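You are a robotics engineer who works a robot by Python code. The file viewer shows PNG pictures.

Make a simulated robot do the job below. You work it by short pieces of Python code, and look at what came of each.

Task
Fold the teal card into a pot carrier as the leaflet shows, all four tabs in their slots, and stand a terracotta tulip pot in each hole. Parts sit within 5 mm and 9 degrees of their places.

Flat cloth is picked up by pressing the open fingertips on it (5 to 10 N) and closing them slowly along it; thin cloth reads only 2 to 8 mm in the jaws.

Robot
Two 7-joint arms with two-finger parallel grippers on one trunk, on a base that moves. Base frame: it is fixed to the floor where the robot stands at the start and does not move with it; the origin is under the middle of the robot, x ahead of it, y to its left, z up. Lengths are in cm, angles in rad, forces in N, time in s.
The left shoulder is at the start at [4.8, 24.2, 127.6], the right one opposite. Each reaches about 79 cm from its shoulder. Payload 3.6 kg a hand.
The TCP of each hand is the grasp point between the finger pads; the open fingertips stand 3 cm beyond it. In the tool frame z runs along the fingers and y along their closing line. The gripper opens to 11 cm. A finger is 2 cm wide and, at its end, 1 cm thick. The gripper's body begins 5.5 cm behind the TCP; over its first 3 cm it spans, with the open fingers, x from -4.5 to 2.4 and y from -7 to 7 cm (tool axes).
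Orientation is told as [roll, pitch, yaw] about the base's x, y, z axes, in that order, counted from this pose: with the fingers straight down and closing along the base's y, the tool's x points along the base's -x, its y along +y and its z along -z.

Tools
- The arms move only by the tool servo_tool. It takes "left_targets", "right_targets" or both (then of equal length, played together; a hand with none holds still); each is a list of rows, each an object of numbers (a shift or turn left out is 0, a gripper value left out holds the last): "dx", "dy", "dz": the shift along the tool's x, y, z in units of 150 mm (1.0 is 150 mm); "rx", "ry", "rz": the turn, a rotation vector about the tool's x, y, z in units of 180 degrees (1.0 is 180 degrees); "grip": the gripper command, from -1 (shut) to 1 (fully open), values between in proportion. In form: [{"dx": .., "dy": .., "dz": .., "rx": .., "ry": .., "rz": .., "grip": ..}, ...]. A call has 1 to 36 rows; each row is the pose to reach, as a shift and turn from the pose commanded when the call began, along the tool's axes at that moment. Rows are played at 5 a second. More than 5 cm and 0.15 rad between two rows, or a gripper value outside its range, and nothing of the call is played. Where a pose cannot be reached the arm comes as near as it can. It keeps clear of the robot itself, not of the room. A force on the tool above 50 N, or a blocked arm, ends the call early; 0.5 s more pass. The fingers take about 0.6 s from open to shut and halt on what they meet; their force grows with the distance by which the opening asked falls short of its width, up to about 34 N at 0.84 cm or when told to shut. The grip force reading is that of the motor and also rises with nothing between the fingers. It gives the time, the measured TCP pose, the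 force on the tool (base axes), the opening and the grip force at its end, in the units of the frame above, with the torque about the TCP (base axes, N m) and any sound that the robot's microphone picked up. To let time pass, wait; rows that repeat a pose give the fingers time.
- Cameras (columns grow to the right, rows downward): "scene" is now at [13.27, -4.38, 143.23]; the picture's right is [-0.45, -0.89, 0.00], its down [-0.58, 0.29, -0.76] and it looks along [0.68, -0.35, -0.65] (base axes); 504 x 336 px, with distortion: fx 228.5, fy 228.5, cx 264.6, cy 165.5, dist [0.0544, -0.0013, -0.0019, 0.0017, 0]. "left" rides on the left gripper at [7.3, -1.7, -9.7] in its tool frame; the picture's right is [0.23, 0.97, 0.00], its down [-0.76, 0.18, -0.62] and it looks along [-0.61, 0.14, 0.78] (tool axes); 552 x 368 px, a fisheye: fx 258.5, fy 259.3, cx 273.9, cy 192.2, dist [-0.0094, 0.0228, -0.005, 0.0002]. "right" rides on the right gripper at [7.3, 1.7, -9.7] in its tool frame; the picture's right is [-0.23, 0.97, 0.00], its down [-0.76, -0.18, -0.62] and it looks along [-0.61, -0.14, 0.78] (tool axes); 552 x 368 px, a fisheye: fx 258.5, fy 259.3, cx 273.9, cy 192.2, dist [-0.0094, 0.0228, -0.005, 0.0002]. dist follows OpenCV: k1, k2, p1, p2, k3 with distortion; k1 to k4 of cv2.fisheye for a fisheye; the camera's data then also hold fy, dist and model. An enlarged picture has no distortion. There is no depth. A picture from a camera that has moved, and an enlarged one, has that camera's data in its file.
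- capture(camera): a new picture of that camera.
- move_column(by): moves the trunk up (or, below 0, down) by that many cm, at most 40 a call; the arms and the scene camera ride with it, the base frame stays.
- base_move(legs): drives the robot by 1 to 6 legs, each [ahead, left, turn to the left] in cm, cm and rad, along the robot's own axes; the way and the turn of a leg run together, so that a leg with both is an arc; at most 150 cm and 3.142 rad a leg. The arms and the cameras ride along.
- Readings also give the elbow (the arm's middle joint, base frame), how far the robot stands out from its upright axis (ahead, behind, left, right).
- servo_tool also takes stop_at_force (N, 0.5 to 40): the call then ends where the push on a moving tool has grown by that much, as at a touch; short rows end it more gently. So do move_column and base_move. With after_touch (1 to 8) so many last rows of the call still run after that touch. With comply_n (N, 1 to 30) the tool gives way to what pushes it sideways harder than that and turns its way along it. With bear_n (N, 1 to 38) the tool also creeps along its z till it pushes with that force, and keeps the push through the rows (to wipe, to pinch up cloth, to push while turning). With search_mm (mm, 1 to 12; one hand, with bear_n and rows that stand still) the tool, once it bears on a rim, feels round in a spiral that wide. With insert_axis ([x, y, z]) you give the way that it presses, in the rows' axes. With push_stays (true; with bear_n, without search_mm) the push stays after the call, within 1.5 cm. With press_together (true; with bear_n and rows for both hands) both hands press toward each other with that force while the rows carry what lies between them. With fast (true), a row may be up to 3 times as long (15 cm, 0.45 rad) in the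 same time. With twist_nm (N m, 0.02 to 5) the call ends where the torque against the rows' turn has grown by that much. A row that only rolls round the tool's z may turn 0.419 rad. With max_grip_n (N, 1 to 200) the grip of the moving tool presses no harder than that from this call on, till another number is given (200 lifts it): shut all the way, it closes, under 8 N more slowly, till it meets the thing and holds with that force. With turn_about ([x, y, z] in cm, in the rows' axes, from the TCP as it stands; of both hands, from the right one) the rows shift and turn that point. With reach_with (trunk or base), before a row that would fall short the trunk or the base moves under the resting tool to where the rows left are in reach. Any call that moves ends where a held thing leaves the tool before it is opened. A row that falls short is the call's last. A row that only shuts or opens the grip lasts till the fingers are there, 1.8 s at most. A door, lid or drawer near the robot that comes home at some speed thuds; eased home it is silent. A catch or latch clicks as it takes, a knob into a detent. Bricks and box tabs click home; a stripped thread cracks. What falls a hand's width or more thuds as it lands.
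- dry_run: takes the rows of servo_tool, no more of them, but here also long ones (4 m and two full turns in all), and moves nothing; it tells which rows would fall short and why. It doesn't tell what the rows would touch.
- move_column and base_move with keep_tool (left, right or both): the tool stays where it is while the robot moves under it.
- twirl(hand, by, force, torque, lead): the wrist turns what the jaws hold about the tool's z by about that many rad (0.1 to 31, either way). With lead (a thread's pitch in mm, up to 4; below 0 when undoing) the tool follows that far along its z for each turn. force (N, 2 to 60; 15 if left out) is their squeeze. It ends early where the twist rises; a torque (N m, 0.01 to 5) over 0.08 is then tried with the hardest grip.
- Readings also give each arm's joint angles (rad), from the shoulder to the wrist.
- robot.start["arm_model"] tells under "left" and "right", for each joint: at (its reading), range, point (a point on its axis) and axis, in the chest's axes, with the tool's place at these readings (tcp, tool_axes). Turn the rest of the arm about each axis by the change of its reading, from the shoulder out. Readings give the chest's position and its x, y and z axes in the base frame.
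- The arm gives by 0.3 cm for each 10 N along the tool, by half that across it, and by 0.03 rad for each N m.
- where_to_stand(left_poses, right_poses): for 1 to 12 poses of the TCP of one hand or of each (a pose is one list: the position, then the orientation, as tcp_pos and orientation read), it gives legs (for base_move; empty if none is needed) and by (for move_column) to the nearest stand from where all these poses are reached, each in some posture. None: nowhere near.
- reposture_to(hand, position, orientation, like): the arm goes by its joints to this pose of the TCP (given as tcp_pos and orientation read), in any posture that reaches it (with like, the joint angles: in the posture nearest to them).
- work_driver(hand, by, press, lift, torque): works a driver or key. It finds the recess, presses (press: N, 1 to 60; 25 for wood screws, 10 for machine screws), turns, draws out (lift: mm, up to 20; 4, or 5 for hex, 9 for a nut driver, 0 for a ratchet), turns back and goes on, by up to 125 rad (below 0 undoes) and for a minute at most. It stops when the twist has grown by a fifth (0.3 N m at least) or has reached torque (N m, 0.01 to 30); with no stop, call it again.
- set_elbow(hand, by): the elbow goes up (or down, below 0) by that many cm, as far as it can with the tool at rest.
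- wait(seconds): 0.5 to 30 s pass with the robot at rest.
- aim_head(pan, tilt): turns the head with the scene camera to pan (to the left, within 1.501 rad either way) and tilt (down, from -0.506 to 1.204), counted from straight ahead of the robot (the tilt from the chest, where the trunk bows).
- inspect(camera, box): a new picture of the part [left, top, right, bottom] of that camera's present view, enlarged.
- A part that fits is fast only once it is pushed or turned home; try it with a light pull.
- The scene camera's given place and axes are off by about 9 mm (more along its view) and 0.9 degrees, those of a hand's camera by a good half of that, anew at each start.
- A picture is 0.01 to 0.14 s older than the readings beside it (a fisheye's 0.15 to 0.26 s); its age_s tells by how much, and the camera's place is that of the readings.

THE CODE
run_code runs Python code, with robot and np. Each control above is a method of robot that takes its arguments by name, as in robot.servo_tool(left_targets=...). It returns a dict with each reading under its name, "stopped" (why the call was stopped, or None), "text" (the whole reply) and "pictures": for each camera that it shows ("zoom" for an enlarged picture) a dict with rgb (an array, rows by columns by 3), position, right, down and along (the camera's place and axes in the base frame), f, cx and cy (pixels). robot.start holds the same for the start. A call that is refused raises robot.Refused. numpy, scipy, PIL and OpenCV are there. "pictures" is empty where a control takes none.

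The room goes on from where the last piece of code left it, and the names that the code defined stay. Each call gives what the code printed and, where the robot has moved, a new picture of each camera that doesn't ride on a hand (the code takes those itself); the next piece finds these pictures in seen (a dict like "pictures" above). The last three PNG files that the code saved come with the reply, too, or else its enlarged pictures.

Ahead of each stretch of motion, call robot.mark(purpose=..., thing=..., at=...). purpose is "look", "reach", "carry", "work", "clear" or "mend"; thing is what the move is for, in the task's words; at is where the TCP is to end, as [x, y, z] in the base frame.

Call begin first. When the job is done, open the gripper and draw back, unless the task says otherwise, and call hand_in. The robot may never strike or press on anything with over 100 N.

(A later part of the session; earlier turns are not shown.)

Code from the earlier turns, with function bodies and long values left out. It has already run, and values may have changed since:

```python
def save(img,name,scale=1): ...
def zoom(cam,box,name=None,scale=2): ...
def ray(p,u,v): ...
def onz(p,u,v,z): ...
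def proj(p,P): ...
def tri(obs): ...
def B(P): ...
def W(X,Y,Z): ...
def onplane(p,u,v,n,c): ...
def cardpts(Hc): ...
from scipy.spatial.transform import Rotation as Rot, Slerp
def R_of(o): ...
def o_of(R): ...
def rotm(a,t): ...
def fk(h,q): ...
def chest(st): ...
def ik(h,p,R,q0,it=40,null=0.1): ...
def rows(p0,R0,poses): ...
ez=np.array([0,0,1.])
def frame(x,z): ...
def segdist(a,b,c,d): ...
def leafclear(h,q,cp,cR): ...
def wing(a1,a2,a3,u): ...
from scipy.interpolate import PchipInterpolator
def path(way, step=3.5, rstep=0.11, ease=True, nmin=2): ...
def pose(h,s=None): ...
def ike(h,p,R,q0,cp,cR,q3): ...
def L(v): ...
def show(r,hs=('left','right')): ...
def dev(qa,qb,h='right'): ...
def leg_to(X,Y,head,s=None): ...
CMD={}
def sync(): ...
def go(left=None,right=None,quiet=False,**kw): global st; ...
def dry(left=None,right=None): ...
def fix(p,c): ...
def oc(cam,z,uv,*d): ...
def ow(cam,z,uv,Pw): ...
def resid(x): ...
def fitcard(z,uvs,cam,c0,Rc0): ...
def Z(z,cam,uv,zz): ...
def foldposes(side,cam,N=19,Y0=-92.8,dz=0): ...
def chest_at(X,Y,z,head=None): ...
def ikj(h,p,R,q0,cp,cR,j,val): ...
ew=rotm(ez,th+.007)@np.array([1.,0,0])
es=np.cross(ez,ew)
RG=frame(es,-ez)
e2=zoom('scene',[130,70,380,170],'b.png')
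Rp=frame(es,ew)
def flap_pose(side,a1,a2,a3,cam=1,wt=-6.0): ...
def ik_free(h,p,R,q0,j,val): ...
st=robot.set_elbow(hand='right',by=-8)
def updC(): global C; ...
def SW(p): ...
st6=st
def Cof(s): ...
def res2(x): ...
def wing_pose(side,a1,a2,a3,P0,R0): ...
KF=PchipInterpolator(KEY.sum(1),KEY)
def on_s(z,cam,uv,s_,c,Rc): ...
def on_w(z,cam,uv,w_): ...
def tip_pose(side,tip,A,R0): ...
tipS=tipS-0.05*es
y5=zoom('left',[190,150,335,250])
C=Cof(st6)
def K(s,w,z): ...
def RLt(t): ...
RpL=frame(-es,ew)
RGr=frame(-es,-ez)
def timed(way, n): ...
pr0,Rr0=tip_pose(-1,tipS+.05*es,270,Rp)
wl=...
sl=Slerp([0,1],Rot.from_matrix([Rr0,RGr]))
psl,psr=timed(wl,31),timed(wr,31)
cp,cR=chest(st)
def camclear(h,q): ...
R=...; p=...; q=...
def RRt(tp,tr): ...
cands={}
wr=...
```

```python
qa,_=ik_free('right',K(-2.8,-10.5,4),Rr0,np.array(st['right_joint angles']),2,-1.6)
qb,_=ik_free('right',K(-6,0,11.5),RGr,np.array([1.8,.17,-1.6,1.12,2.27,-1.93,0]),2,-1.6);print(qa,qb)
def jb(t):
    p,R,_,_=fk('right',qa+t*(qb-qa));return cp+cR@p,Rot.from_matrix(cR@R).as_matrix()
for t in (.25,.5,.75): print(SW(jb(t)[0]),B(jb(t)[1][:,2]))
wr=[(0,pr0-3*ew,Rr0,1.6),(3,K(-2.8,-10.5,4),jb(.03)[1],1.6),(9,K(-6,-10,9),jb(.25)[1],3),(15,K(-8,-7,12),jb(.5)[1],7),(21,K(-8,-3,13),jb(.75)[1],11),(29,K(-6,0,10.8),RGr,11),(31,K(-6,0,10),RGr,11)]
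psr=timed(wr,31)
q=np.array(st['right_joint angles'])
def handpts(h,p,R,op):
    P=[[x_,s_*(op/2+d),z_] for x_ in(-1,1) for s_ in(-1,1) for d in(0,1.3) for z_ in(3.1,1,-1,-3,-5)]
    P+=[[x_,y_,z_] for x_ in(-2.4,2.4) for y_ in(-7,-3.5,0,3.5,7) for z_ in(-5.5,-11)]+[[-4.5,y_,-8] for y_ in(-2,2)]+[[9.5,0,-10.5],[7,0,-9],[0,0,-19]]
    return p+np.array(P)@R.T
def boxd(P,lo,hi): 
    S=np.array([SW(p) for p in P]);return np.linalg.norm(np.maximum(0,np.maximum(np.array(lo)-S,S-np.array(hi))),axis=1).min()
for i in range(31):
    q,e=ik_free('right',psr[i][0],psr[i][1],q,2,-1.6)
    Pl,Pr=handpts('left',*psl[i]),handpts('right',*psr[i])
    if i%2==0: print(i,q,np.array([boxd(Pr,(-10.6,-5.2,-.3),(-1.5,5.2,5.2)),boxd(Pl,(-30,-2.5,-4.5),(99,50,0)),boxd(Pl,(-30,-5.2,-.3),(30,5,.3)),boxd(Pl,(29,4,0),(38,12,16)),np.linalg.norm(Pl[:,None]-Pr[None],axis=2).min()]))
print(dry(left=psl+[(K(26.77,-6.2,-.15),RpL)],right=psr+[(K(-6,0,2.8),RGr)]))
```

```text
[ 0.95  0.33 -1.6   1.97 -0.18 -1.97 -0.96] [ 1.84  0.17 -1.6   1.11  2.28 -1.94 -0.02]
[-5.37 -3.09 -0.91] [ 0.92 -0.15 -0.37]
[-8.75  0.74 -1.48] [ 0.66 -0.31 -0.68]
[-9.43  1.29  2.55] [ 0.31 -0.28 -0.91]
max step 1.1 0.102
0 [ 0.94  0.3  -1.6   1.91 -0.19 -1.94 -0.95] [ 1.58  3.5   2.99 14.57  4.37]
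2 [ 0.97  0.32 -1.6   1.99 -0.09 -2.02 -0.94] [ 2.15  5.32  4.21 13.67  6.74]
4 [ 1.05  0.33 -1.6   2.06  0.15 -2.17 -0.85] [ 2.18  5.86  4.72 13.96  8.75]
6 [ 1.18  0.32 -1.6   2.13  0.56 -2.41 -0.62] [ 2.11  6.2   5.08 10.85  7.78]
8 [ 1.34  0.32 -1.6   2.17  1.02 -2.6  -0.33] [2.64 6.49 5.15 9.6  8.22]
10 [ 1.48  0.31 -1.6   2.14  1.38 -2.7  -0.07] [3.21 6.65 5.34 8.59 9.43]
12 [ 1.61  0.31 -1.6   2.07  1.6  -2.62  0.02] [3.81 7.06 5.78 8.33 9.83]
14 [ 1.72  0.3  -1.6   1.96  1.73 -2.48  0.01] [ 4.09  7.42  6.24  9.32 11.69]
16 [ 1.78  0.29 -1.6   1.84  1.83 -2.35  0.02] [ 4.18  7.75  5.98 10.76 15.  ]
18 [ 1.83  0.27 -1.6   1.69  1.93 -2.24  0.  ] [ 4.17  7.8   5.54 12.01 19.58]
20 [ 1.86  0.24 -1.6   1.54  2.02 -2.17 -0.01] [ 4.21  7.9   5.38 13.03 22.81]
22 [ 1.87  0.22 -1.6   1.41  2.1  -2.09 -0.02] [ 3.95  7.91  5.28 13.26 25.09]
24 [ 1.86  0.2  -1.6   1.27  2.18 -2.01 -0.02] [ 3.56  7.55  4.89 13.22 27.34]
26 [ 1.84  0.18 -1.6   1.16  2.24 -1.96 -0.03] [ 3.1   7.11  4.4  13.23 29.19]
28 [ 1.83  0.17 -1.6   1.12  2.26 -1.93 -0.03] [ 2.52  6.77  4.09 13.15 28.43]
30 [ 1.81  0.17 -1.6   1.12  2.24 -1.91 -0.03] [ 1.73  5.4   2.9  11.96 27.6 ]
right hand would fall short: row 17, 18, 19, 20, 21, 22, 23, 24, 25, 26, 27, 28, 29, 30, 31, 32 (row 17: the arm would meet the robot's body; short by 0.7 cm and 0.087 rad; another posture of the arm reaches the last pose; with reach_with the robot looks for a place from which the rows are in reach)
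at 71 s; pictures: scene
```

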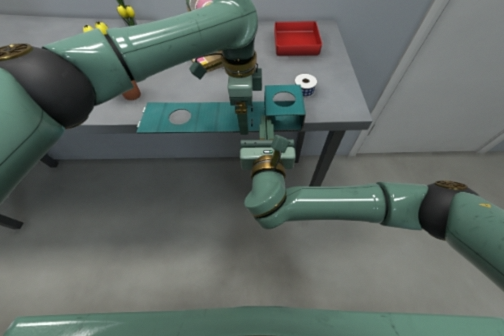

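```python
RH=rotm(ez,np.radians(32))@frame(-es,ew)
GH=K(-6.3,-3.1,4.98)-3.1*RH[:,2]
sl=Slerp([0,1],Rot.from_matrix([Rr0,RH]))
wr=[(0,pr0-3*ew,Rr0,1.6),(3,K(-2.6,-10.7,3),sl(.03).as_matrix(),1.6),(12,K(-7.5,-11.5,4.4),sl(.55).as_matrix(),2.5),(20,K(-10.5,-10.3,4.98),RH,2.8),(31,GH,RH,2.8)]
psr=timed(wr,31)
for i in range(0,31,3):
    Pl,Pr=handpts('left',*psl[i]),handpts('right',*psr[i])
    print(i,np.array([boxd(Pr,(-10.6,-5.2,4.8),(-1.5,5.2,5.15)),boxd(Pr,(-10.6,-5.2,-.3),(-10.25,5.2,5.15)),boxd(Pr,(-1.9,-5.2,-.3),(-1.5,5.2,5.15)),boxd(Pr,(-30,-2.5,-4.5),(99,50,-.3)),np.linalg.norm(Pl[:,None]-Pr[None],axis=2).min()]))
P0L=K(26.77,-6.2,-.15)
print('fold clearance',min(np.linalg.norm(handpts('left',*wing_pose(1,*KF(A),P0L,RpL),.3)[:,None]-handpts('right',GH,RH,.3)[None],axis=2).min() for A in range(150,264,4)))
d=dry(left=psl+[(P0L,RpL)],right=psr+[psr[-1]]);print(d)
if 'short' not in d:
    robot.mark(purpose='clear',thing="teal card's right flap and base",at=L(pr0-3*ew))
    pl0,Rl0=CMD['left']
    go(left=[(pl0,Rl0,None),(pl0,Rl0,11),(pl0,Rl0,11),(pl0,Rl0,11),(pl0+.4*ez,Rl0,11),(pl0+1.4*ez+.3*es,RG,11),(K(4.6,0,5.5),RG,11)],
       right=[(pr0-.1*ez,Rr0,None),(pr0,Rr0,1.6),(pr0,Rr0,1.6),(pr0,Rr0,1.6),(pr0-.5*ew,Rr0,1.6),(pr0-1.7*ew,Rr0,1.6),(pr0-3*ew,Rr0,1.6)])
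    if not st['stopped'] and st['right_opening']>1 and st['left_opening']>10.8:
        robot.mark(purpose='reach',thing="teal card's left end flap",at=L(P0L))
        go(left=psl,right=psr)
    e3=zoom('scene',[120,70,350,190],'a.png')
    R4=robot.capture(camera='right')['pictures']['right'];save(R4['rgb'],'b.png',2)
    L4=robot.capture(camera='left')['pictures']['left'];save(L4['rgb'],'c.png',2)
```

```text
max step 0.76 0.123
0 [1.99 6.46 1.63 4.67 4.26]
3 [2.72 5.71 2.66 5.78 7.54]
6 [ 3.11  4.51  3.33  6.21 10.77]
9 [ 3.22  3.54  4.19  6.37 14.72]
12 [ 3.    2.88  4.82  6.09 18.02]
15 [ 2.64  2.36  6.02  5.61 21.94]
18 [ 2.35  2.08  6.81  5.37 25.29]
21 [ 2.04  1.76  6.59  5.05 27.93]
24 [ 1.37  1.22  5.84  4.2  29.08]
27 [ 1.22  1.16  4.8   3.15 27.9 ]
30 [ 1.22  1.26  3.55  2.58 26.66]
fold clearance 3.3234476469148504
every row is in reach
t 72.4 stopped: None
left B [ 70.27 -88.13  91.74] o [0.002, -0.002, -1.868] F [-0.29 -0.09  0.2 ] M [ 0.    0.   -0.02] open 11.0 0.0 
   q [1.653, 0.202, -1.475, 1.164, 2.072, -1.943, 0.04] elbow [ 51.48 -65.78 110.38]
right B [ 60.86 -94.36  88.86] o [-0.898, 1.565, 1.952] F [0.29 0.41 0.5 ] M [ 0.03 -0.02  0.  ] open 1.61 0.1 
   q [0.962, 0.286, -1.621, 1.883, -0.182, -1.946, -0.92] elbow [  40.55 -123.28   91.57]
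left joints allow a turn about the tool's z of : [3.316, -3.491]
right joints allow a turn about the tool's z of : [4.712, -3.491]
t 79.0 stopped: None
left B [ 58.91 -65.96  86.22] o [-1.565, 0.0, 1.274] F [-0.17 -0.79 -0.7 ] M [-0.    0.01  0.02] open 3.16 0.1 
   q [-0.188, 0.431, -0.169, 2.152, -0.874, -0.469, 2.99] elbow [ 12.94 -55.99  86.04]
right B [  64.56 -100.79   91.35] o [-1.57, -0.005, 1.838] F [ 0.93  0.39 -0.3 ] M [0.01 0.01 0.01] open 2.81 0.1 
   q [0.932, 0.763, -1.358, 2.018, -0.627, -0.744, 0.351] elbow [  36.34 -137.07   95.76]
left joints allow a turn about the tool's z of : [6.283, -1.92]
right joints allow a turn about the tool's z of : [5.061, -4.363]
at 79 s; pictures: scene, a.png, b.png, c.png
```

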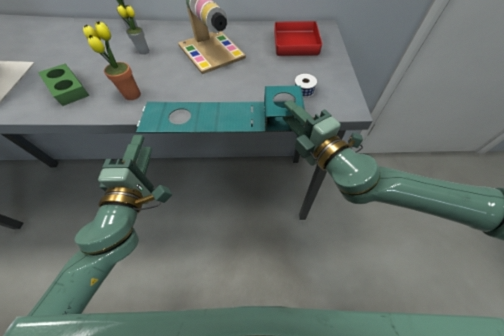

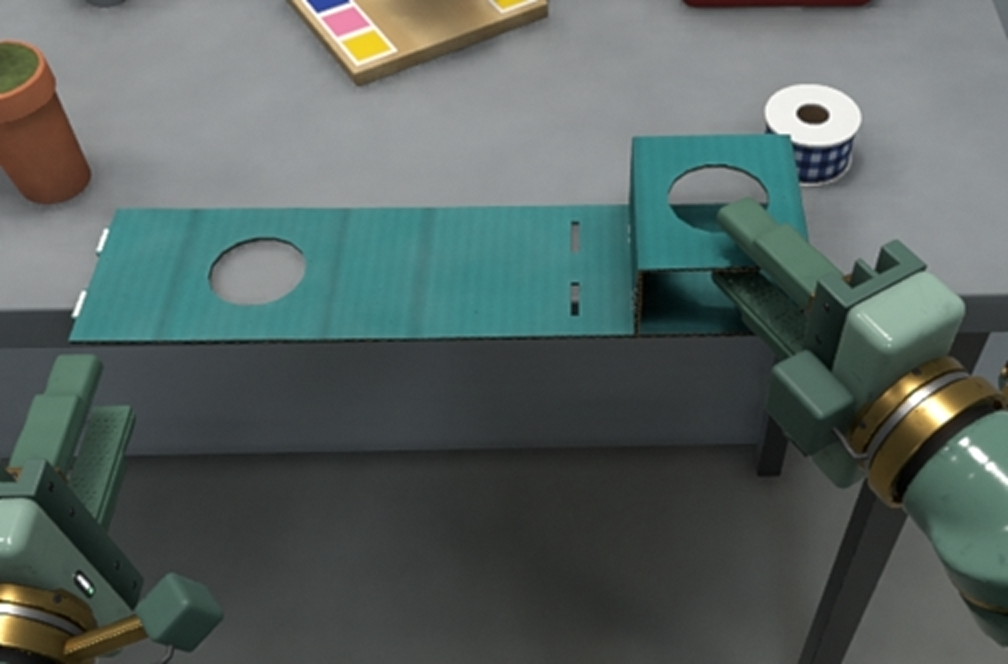

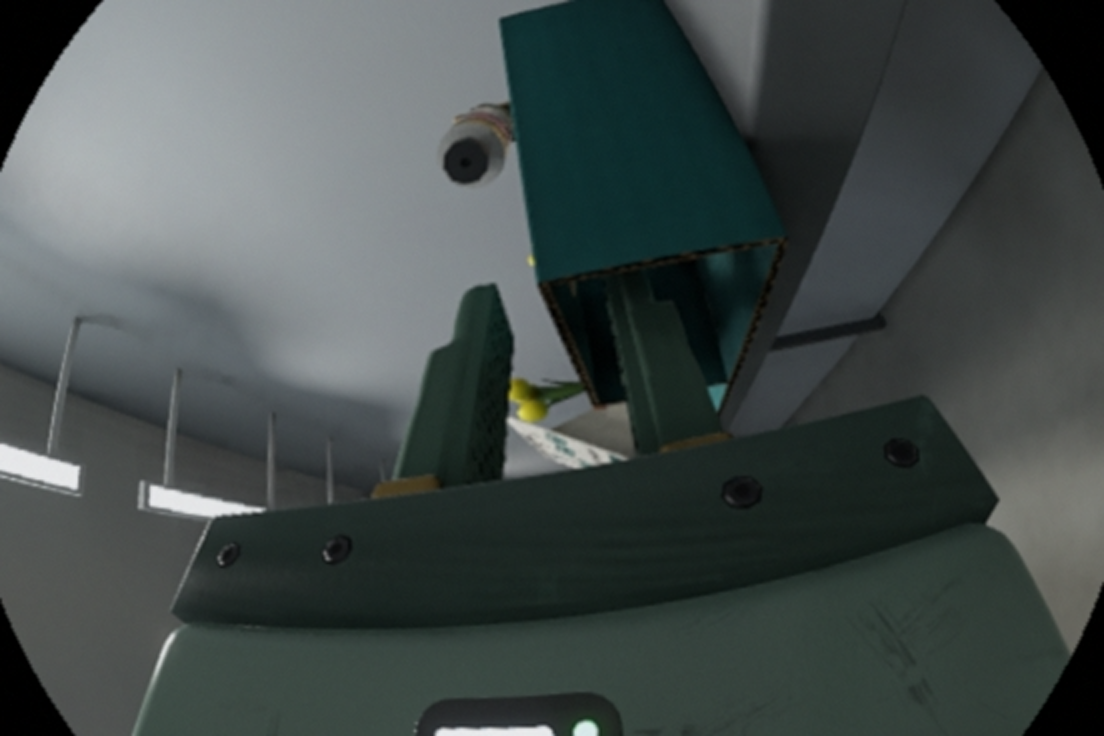

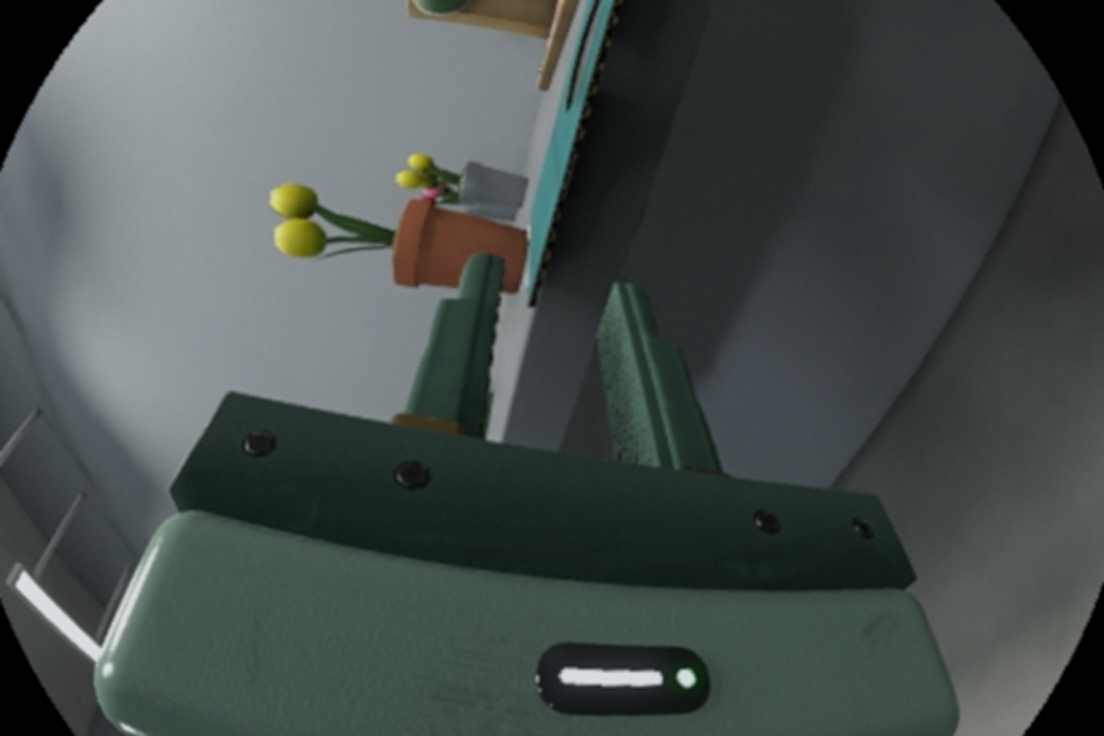

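```python
print('now',[SW(Z(e3,'scene',uv,C[2])) for uv in [(116,209),(70,340),(575,222),(575,315),(600,205),(600,333)]])
print('was',[SW(Z(e2,'scene',uv,C[2])) for uv in [(70,263),(29,383),(492,356),(600,253),(600,374)]])
print([on_w(e3,'scene',uv,-5.17) for uv in [(640,271),(756,270)]])
pa=CMD['left'][0]
robot.mark(purpose='reach',thing="teal card's left end flap",at=L(P0L))
ts=(.1,.3,.55,.8,.95,1)
go(left=[(pa+t*(P0L-pa),RpL,3) for t in ts],right=[(GH-.08*ez,RH,0) for t in ts],max_grip_n=20)
e3=zoom('scene',[120,70,320,170],'a.png')
lz4=zoom('left',[192,60,352,220],'b.png');st7=st
```

```text
now [array([29.3 ,  5.23,  0.  ]), array([29.27, -5.06,  0.  ]), array([1.9 , 3.63, 0.  ]), array([ 1.89, -3.78,  0.  ]), array([0.39, 5.08, 0.  ]), array([ 0.52, -5.13,  0.  ])]
was [array([29.08,  4.9 ,  0.  ]), array([29.01, -5.28,  0.  ]), array([ 1.8, -3.7,  0. ]), array([-5.31,  5.24,  0.  ]), array([-4.65, -5.27,  0.  ])]
[array([-1.6 , -5.17,  4.72]), array([-7.55, -5.17,  4.68])]
t 80.8 stopped: None
left B [ 63.88 -65.89  86.2 ] o [-1.565, -0.002, 1.274] F [-0.44  0.07  0.6 ] M [-0.    0.01  0.06] open 3.16 0.0 
   q [-0.031, 0.353, -0.148, 2.032, -0.672, -0.408, 2.731] elbow [ 16.81 -58.02  84.39]
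right B [  64.5  -100.72   91.36] o [-1.569, -0.005, 1.836] F [ 0.41 -0.29  0.  ] M [-0.02  0.03 -0.03] open 0.22 21.1 
   q [0.932, 0.761, -1.36, 2.019, -0.618, -0.745, 0.346] elbow [  36.16 -136.53   95.87]
left joints allow a turn about the tool's z of : [6.283, -1.92]
right joints allow a turn about the tool's z of : [5.061, -4.363]
at 81 s; pictures: scene, a.png, b.png
```

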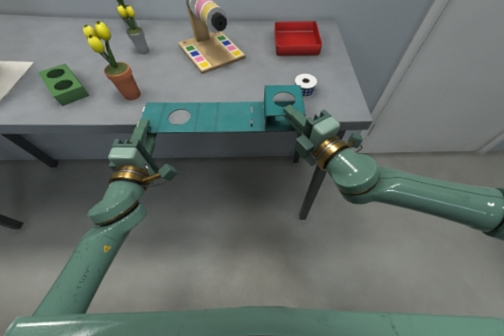

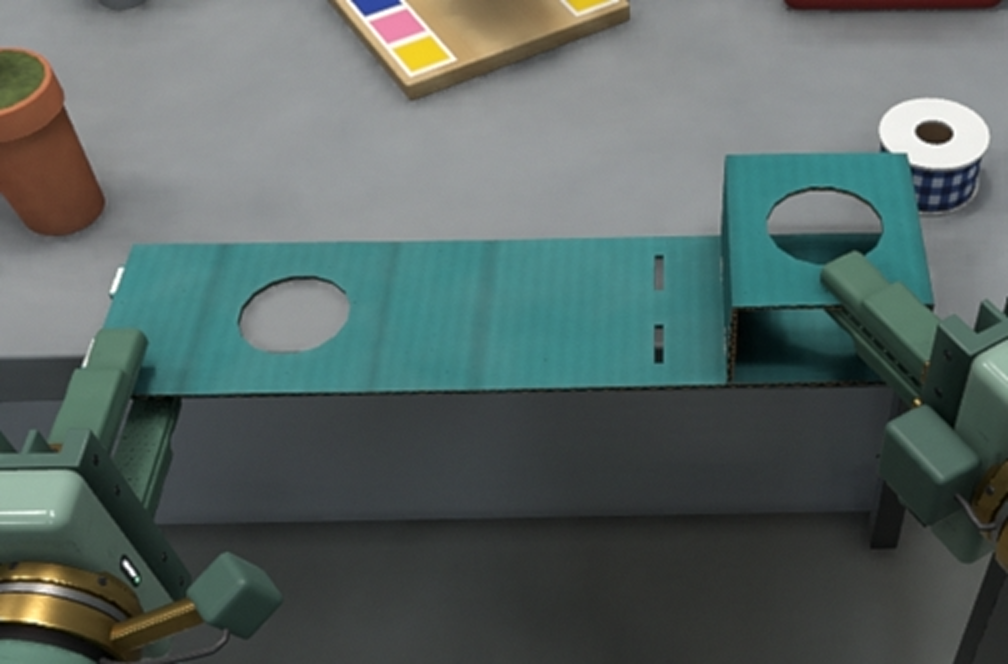

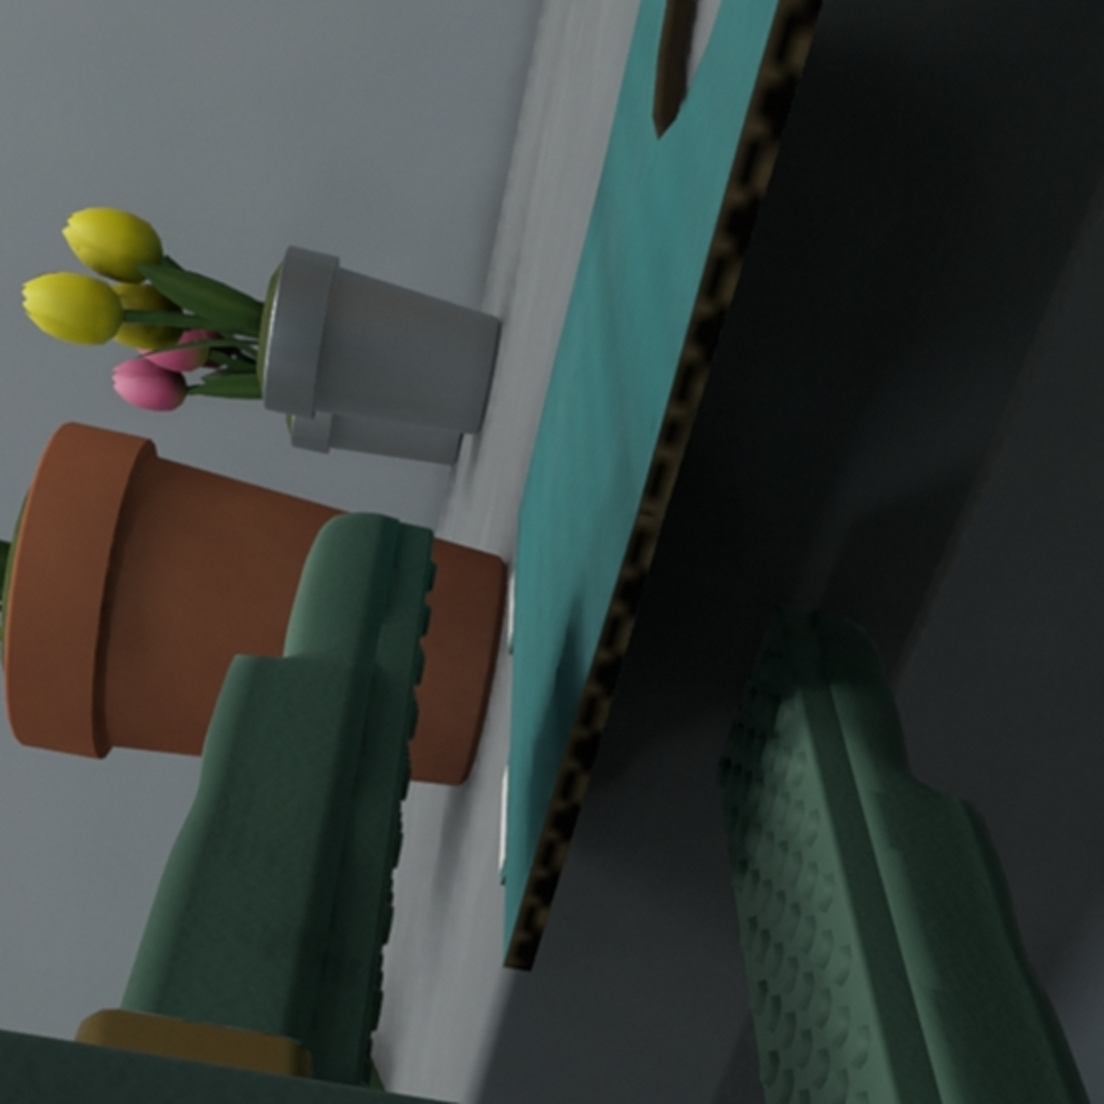

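```python
print([SW(Z(e3,'scene',uv,C[2])) for uv in [(133,244),(200,393),(659,255),(659,362),(690,236),(690,384)]],on_w(e3,'scene',(735,310),-5.17))
ew=rotm(ez,-.003)@ew;es=np.cross(ez,ew);RpL=frame(-es,ew)
robot.mark(purpose='work',thing="teal card's left wing",at=L(wing_pose(1,90,90,90,P0L,RpL)[0]))
go(left=[(P0L+.05*ez,RpL,0)],right=[(GH-.35*ez,RH,None)],max_grip_n=20)
As=np.cumsum([2,4,5,6]+[6.5]*10+[5,3])
if .1<st['left_opening']<.5 and not st['stopped']:
    go(left=[wing_pose(1,*KF(A),P0L,RpL) for A in As]);show(st,['right'])
e3=zoom('scene',[120,50,320,170],'a.png')
```

```text
[array([29.26,  5.02,  0.  ]), array([23.64, -5.24,  0.  ]), array([1.99, 3.72, 0.  ]), array([ 1.98, -3.71,  0.  ]), array([0.36, 5.13, 0.  ]), array([ 0.5 , -5.14,  0.  ])] [-1.57 -5.17  4.88]
t 82.2 stopped: None
left B [ 63.9 -65.9  86.2] o [-1.571, -0.001, 1.275] F [ 1.12 -0.91  0.6 ] M [-0.04 -0.02  0.09] open 0.2 34.3 
   q [-0.031, 0.344, -0.143, 2.026, -0.686, -0.394, 2.731] elbow [ 16.79 -58.37  84.13]
right B [  64.57 -100.6    91.14] o [-1.572, -0.005, 1.838] F [ 0.73 -1.34  3.7 ] M [-0.02 -0.08  0.13] open 0.22 21.2 
   q [0.923, 0.757, -1.354, 2.009, -0.642, -0.737, 0.358] elbow [  36.15 -136.56   95.79]
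left joints allow a turn about the tool's z of : [6.283, -1.92]
right joints allow a turn about the tool's z of : [5.061, -4.363]
t 85.7 stopped: None
left B [ 63.83 -74.33  99.5 ] o [-0.72, -1.566, 0.418] F [ 1.74 -1.55 -2.3 ] M [-0.12  0.15  0.23] open 0.22 21.7 
   q [0.492, 0.663, -0.723, 2.347, -0.209, -1.347, 1.487] elbow [ 30.62 -51.15  89.57]
left joints allow a turn about the tool's z of : [6.109, -2.269]
t 85.7 stopped: None
right B [  64.51 -100.75   91.18] o [-1.585, -0.013, 1.837] F [-1.71 -0.22  4.5 ] M [ 0.45 -0.25 -0.01] open 0.29 21.4 
   q [0.911, 0.752, -1.346, 2.004, -0.67, -0.737, 0.38] elbow [  35.79 -136.93   95.56]
left joints allow a turn about the tool's z of : [6.109, -2.269]
at 86 s; pictures: scene, a.png
```

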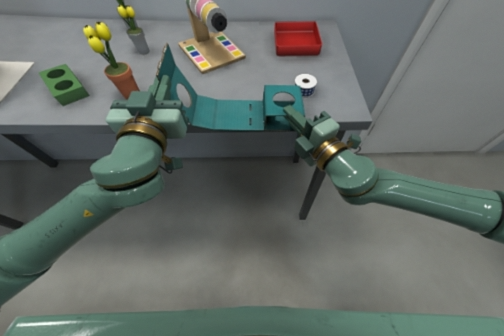

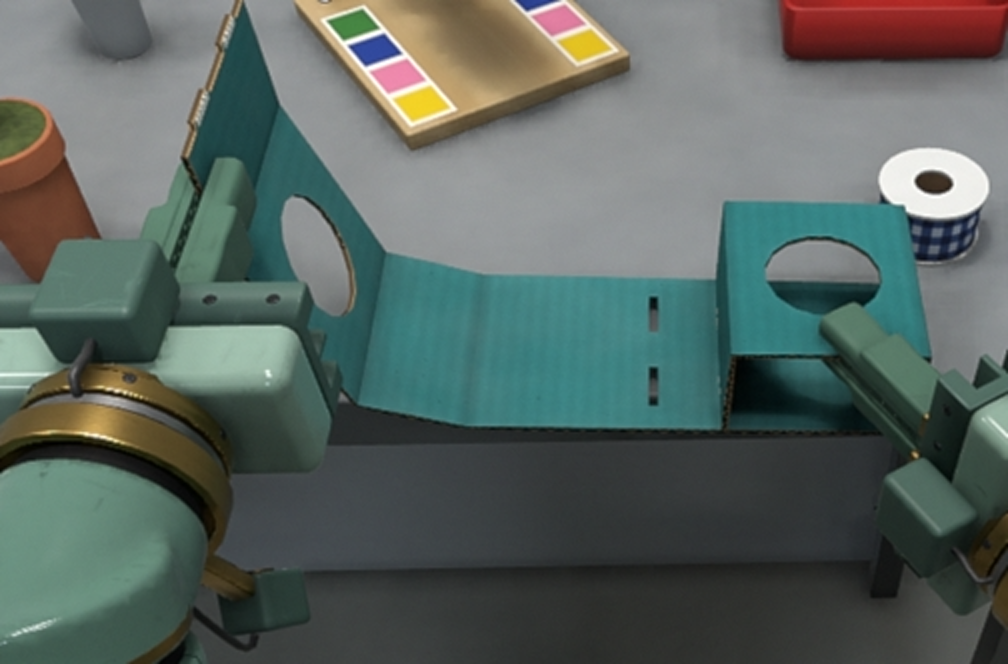

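```python
As=90+np.cumsum([2.5,5]+[6.5]*23+[4.5,3.5,2.5,1.5,1]);print(As[-1])
ps=[wing_pose(1,*KF(A),P0L+.1*ew,RpL) for A in As]
psr=[(GH-min(.55,.35+.07*(i+1))*ez,RH) for i in range(len(ps))]
d=dry(left=ps,right=psr);print(d)
if 'short' not in d:
    go(left=ps,right=psr)
e3=zoom('scene',[205,70,315,150],'a.png')
L4=robot.capture(camera='left')['pictures']['left'];save(L4['rgb'],'b.png',2)
e4=zoom('scene',[235,92,271,132],'c.png')
```

```text
260.0
every row is in reach
t 92.0 stopped: None
left B [ 63.97 -90.91  90.18] o [1.568, 1.395, -1.875] F [ 1.2   1.21 -0.6 ] M [-0.11 -0.12  0.26] open 0.22 20.7 
   q [1.176, 0.302, -1.752, 1.862, 0.075, -2.079, -0.543] elbow [ 45.89 -62.66  96.04]
right B [  64.39 -100.67   91.07] o [-1.576, -0.002, 1.839] F [-1.99  0.33  5.8 ] M [ 0.01 -0.08 -0.01] open 0.26 21.2 
   q [0.918, 0.757, -1.353, 2.007, -0.653, -0.738, 0.363] elbow [  36.04 -136.56   95.57]
left joints allow a turn about the tool's z of : [3.491, -4.712]
right joints allow a turn about the tool's z of : [5.236, -4.363]
at 92 s; pictures: scene, a.png, b.png, c.png
```

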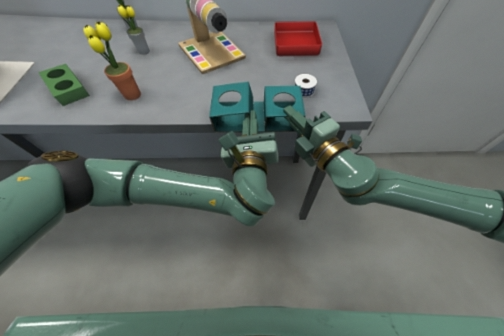

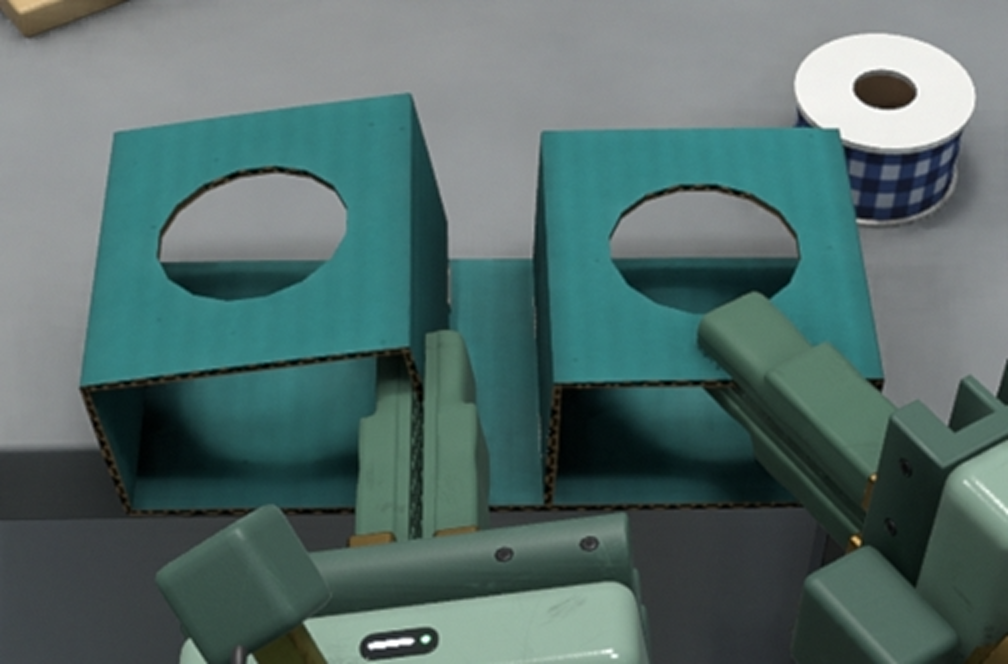

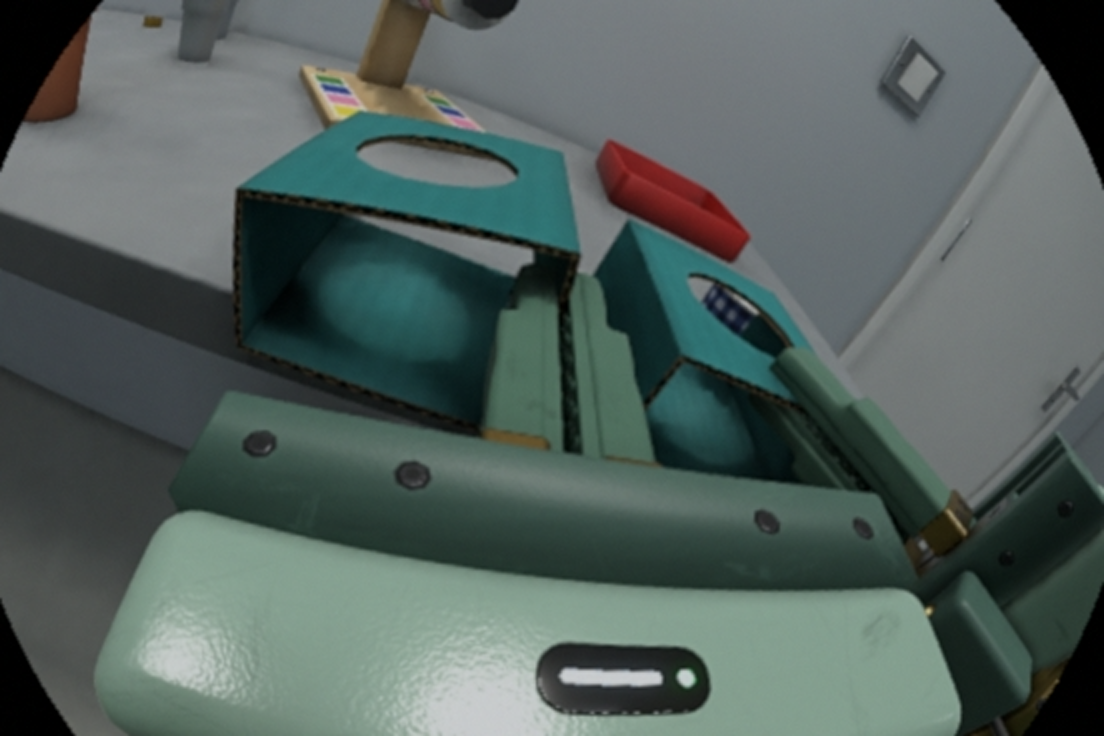

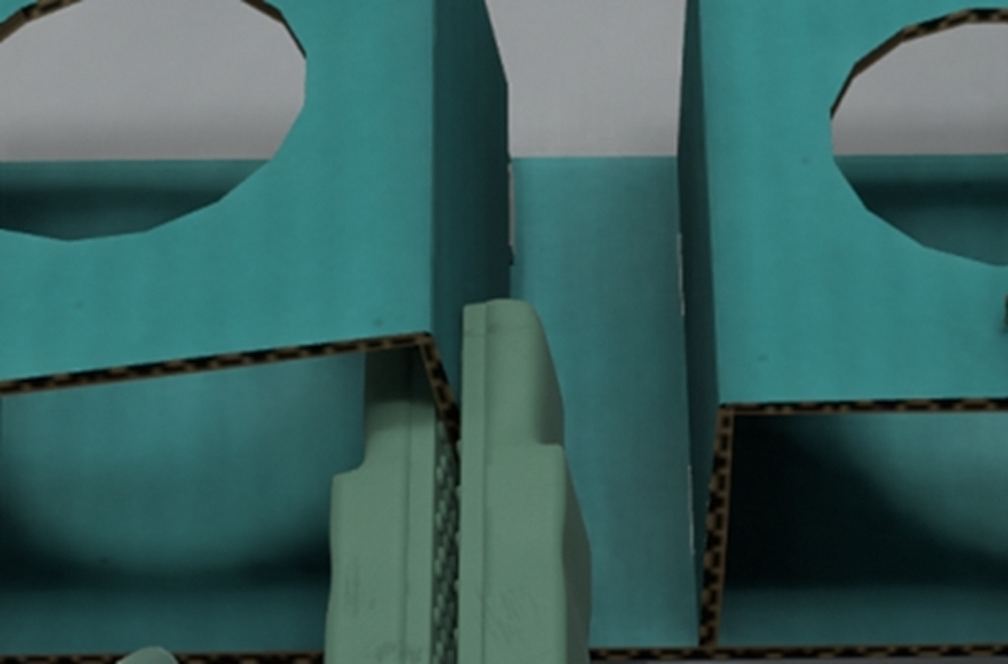

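```python
print('right face',SW(Z(e4,'scene',(680,275),C[2])),SW(Z(e4,'scene',(690,510),C[2])),'edges',SW(Z(e4,'scene',(600,156),C[2])),SW(Z(e4,'scene',(640,650),C[2])))
wf=SW(Z(e4,'scene',(600,156),C[2]))[1]
fc=on_w(e4,'scene',(508,85),wf);tb=on_w(e4,'scene',(513,163),wf-1.75);print('corner',fc,'tab',tb)
print('J3 far',on_w(e3,'scene',(411,94),wf),'J2 far',on_w(e3,'scene',(114,132),wf),'R',on_w(e3,'scene',(541,131),wf),on_w(e3,'scene',(838,129),wf))
sR=SW(Z(e4,'scene',(680,275),C[2]))[0]
ds=(sR+1.52+1.58)-tb[0];print('ds',ds,'z',tb[2])
a=np.radians(260);tip0=CMD['left'][0]+2.7*(es*np.cos(a)+ez*np.sin(a))
if .3<ds<.75 and .9<tb[2]<1.6:
    tipS=tip0+ds*es-tb[2]*ez+.03*ew;print(SW(tipS))
    go(left=[tip_pose(1,tip0+t*(tipS+.3*ez-tip0),260+t*7,RpL) for t in (.15,.4,.65,.88,1)]);show(st,['right'])
e3=zoom('scene',[205,70,315,150],'a.png')
e4=zoom('scene',[235,92,271,132],'c.png')
```

```text
right face [-1.17  2.44  0.  ] [-1.19 -2.55  0.  ] edges [0.05 5.17 0.  ] [-0.39 -5.3   0.  ]
corner [1.49 5.17 1.46] tab [1.41 3.42 1.43]
J3 far [2.42 5.17 6.23] J2 far [11.31  5.17  4.97] R [-1.4   5.17  4.89] [-10.33   5.17   4.87]
ds 0.5247129693254751 z 1.4272630696898005
[ 1.76 -6.15 -0.1 ]
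t 93.5 stopped: None
left B [ 64.03 -90.78  89.28] o [1.53, 1.516, -1.912] F [2.13 2.23 0.1 ] M [-0.08 -0.13  0.23] open 0.22 21.1 
   q [1.189, 0.297, -1.791, 1.84, 0.086, -2.082, -0.616] elbow [ 46.27 -62.8   96.66]
left joints allow a turn about the tool's z of : [3.316, -4.712]
t 93.5 stopped: None
right B [  64.39 -100.68   91.05] o [-1.574, -0.001, 1.837] F [-1.23  0.25  6.8 ] M [-0.09 -0.05 -0.01] open 0.26 21.3 
   q [0.918, 0.757, -1.354, 2.009, -0.649, -0.74, 0.36] elbow [  35.91 -136.57   95.42]
left joints allow a turn about the tool's z of : [3.316, -4.712]
at 93 s; pictures: scene, a.png, c.png
```

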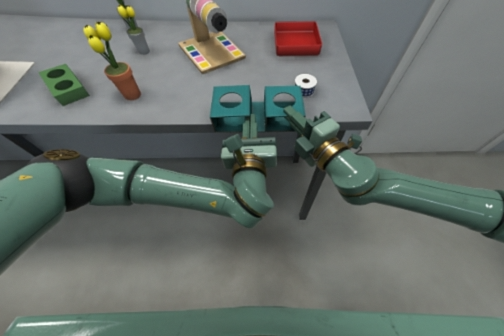

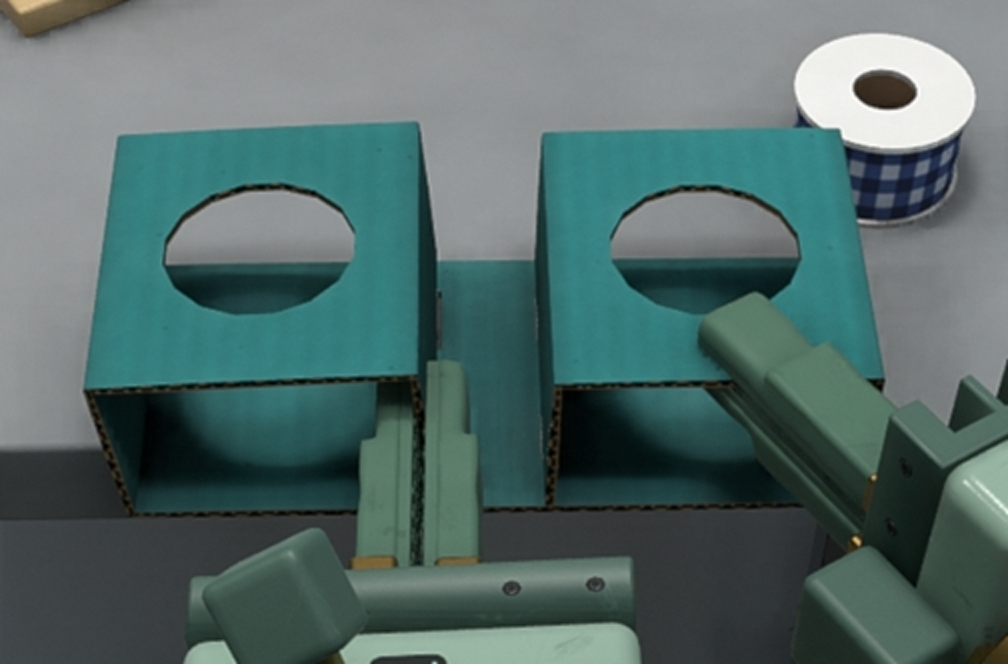

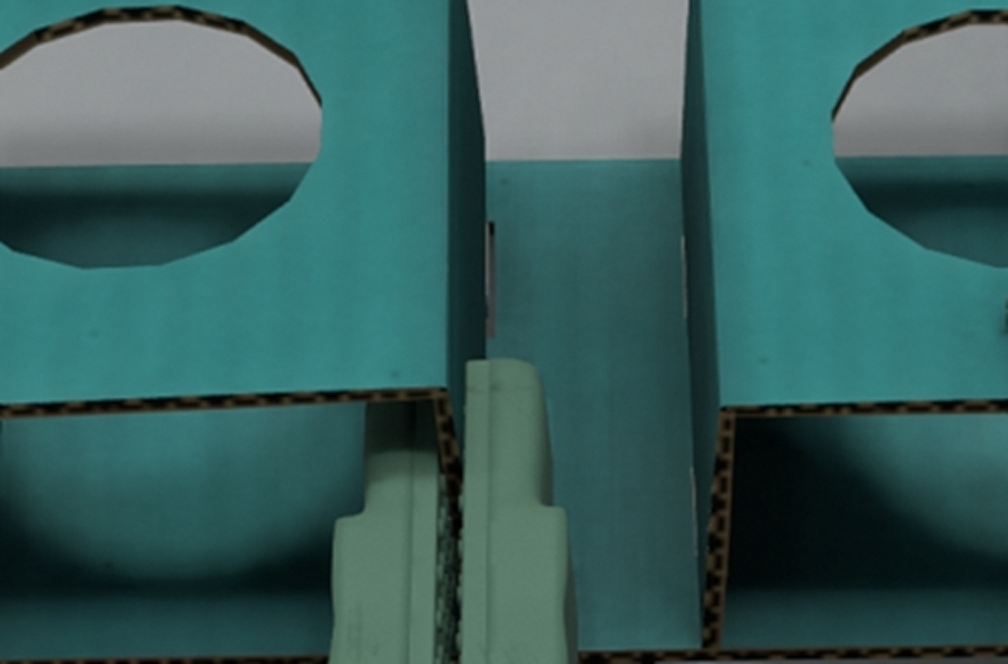

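```python
tipS=tipS-0.05*es
robot.mark(purpose='work',thing='left tabs into their slots',at=L(tip_pose(1,tipS-.3*ez,270,RpL)[0]))
go(left=[tip_pose(1,tipS+dz*ez,A,RpL) for dz,A in [(.2,267.5),(.1,268),(0,268.6),(-.1,269.2),(-.2,269.7),(-.32,270),(-.44,270),(-.55,270),(-.55,270)]],stop_at_force=14);show(st,['right'])
e3=zoom('scene',[205,70,315,150],'a.png')
e4=zoom('scene',[235,92,271,132],'c.png')
```

```text
t 95.4 stopped: None
left B [ 63.91 -90.87  88.68] o [2.359, 1.561, -1.087] F [ 3.69 -0.42  7.1 ] M [-0.16 -0.19  0.31] open 0.22 21.4 
   q [1.189, 0.288, -1.812, 1.817, 0.077, -2.084, -0.642] elbow [ 45.85 -62.83  96.28]
left joints allow a turn about the tool's z of : [3.316, -4.712]
heard : click, click
t 95.4 stopped: None
right B [  64.42 -100.68   91.13] o [-1.578, 0.003, 1.837] F [-2.48 -0.46  4.7 ] M [-0.08 -0.17 -0.03] open 0.26 21.1 
   q [0.916, 0.757, -1.354, 2.007, -0.658, -0.738, 0.363] elbow [  35.95 -136.84   95.5 ]
left joints allow a turn about the tool's z of : [3.316, -4.712]
heard : click, click
at 95 s; pictures: scene, a.png, c.png
```

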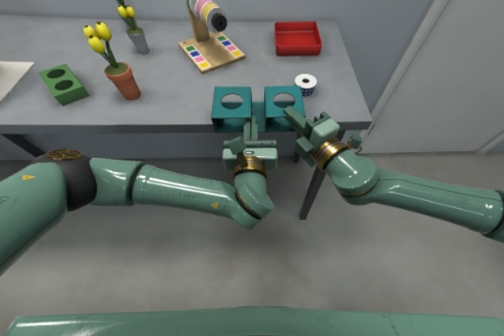

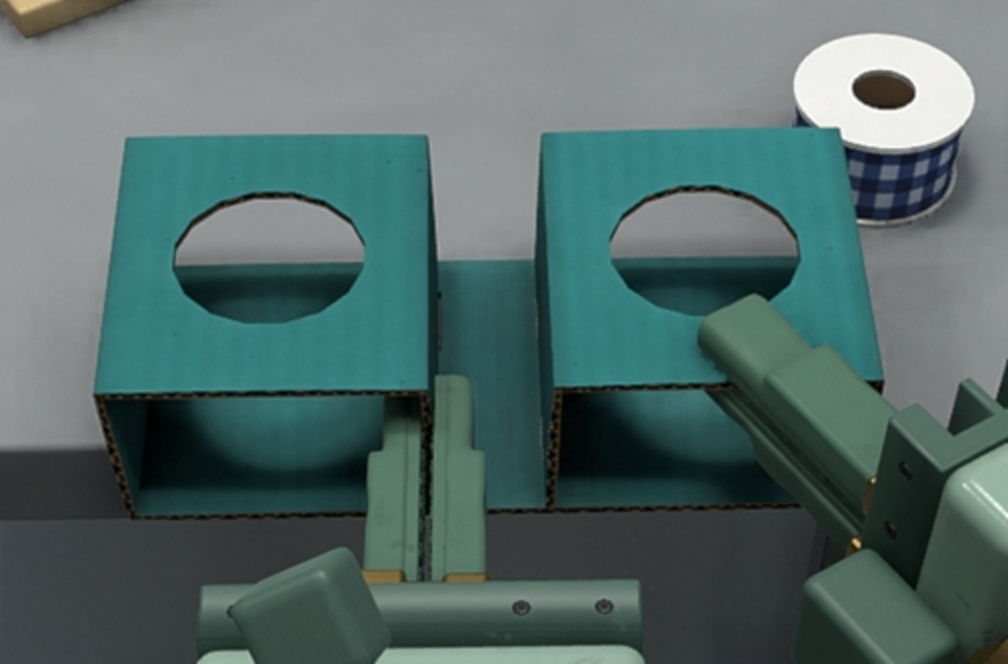

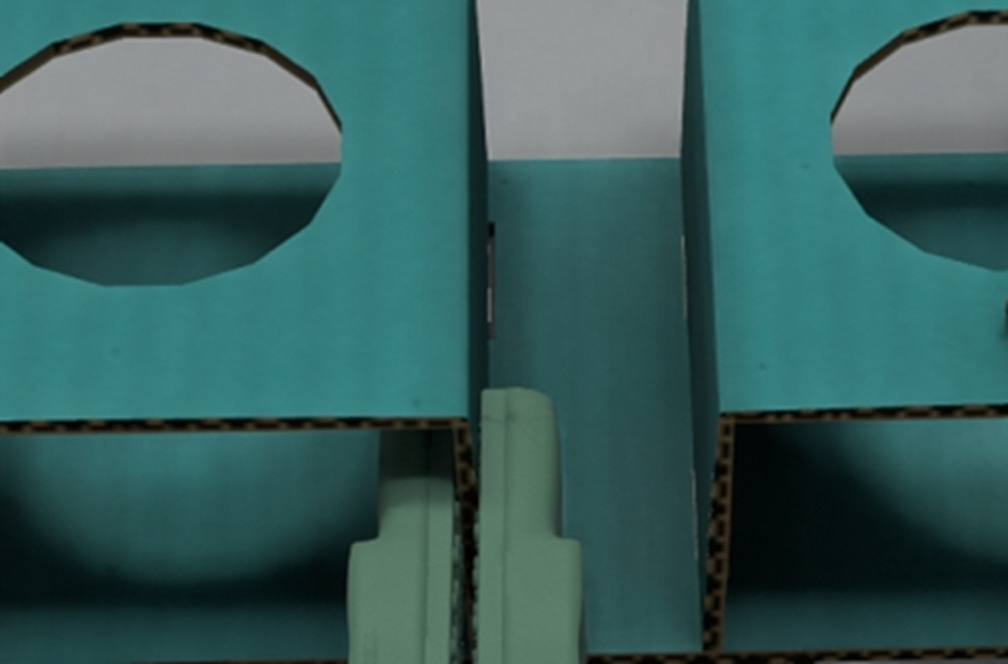

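```python
tipS=tipS+.12*ew
go(left=[tip_pose(1,tipS+dz*ez,270,RpL) for dz in (-.3,-.1,.1,.25,.25,.25)]);show(st,['right'])
e4=zoom('scene',[235,92,271,132],'c.png')
e3=zoom('scene',[205,70,315,150],'a.png')
pz1=zoom('scene',[70,15,160,105],'b.png')
```

```text
t 96.7 stopped: None
left B [ 64.17 -90.93  89.15] o [0.667, 1.563, -2.778] F [ 1.05  0.33 -2.9 ] M [-0.14  0.08  0.12] open 0.22 21.3 
   q [1.208, 0.29, -1.81, 1.836, 0.108, -2.091, -0.648] elbow [ 46.58 -63.23  96.86]
left_mean force : [0.78, 0.88, -2.64]
right_mean force : [-1.57, -1.41, 7.26]
left joints allow a turn about the tool's z of : [3.316, -4.712]
t 96.7 stopped: None
right B [  64.51 -101.01   91.2 ] o [-1.579, -0.004, 1.831] F [-1.69 -1.99  7.2 ] M [ 0.2  -0.11 -0.19] open 0.23 21.4 
   q [0.915, 0.756, -1.349, 2.009, -0.654, -0.745, 0.367] elbow [  35.95 -136.84   95.5 ]
left_mean force : [0.78, 0.88, -2.64]
right_mean force : [-1.57, -1.41, 7.26]
left joints allow a turn about the tool's z of : [3.316, -4.712]
at 97 s; pictures: scene, c.png, a.png, b.png
```

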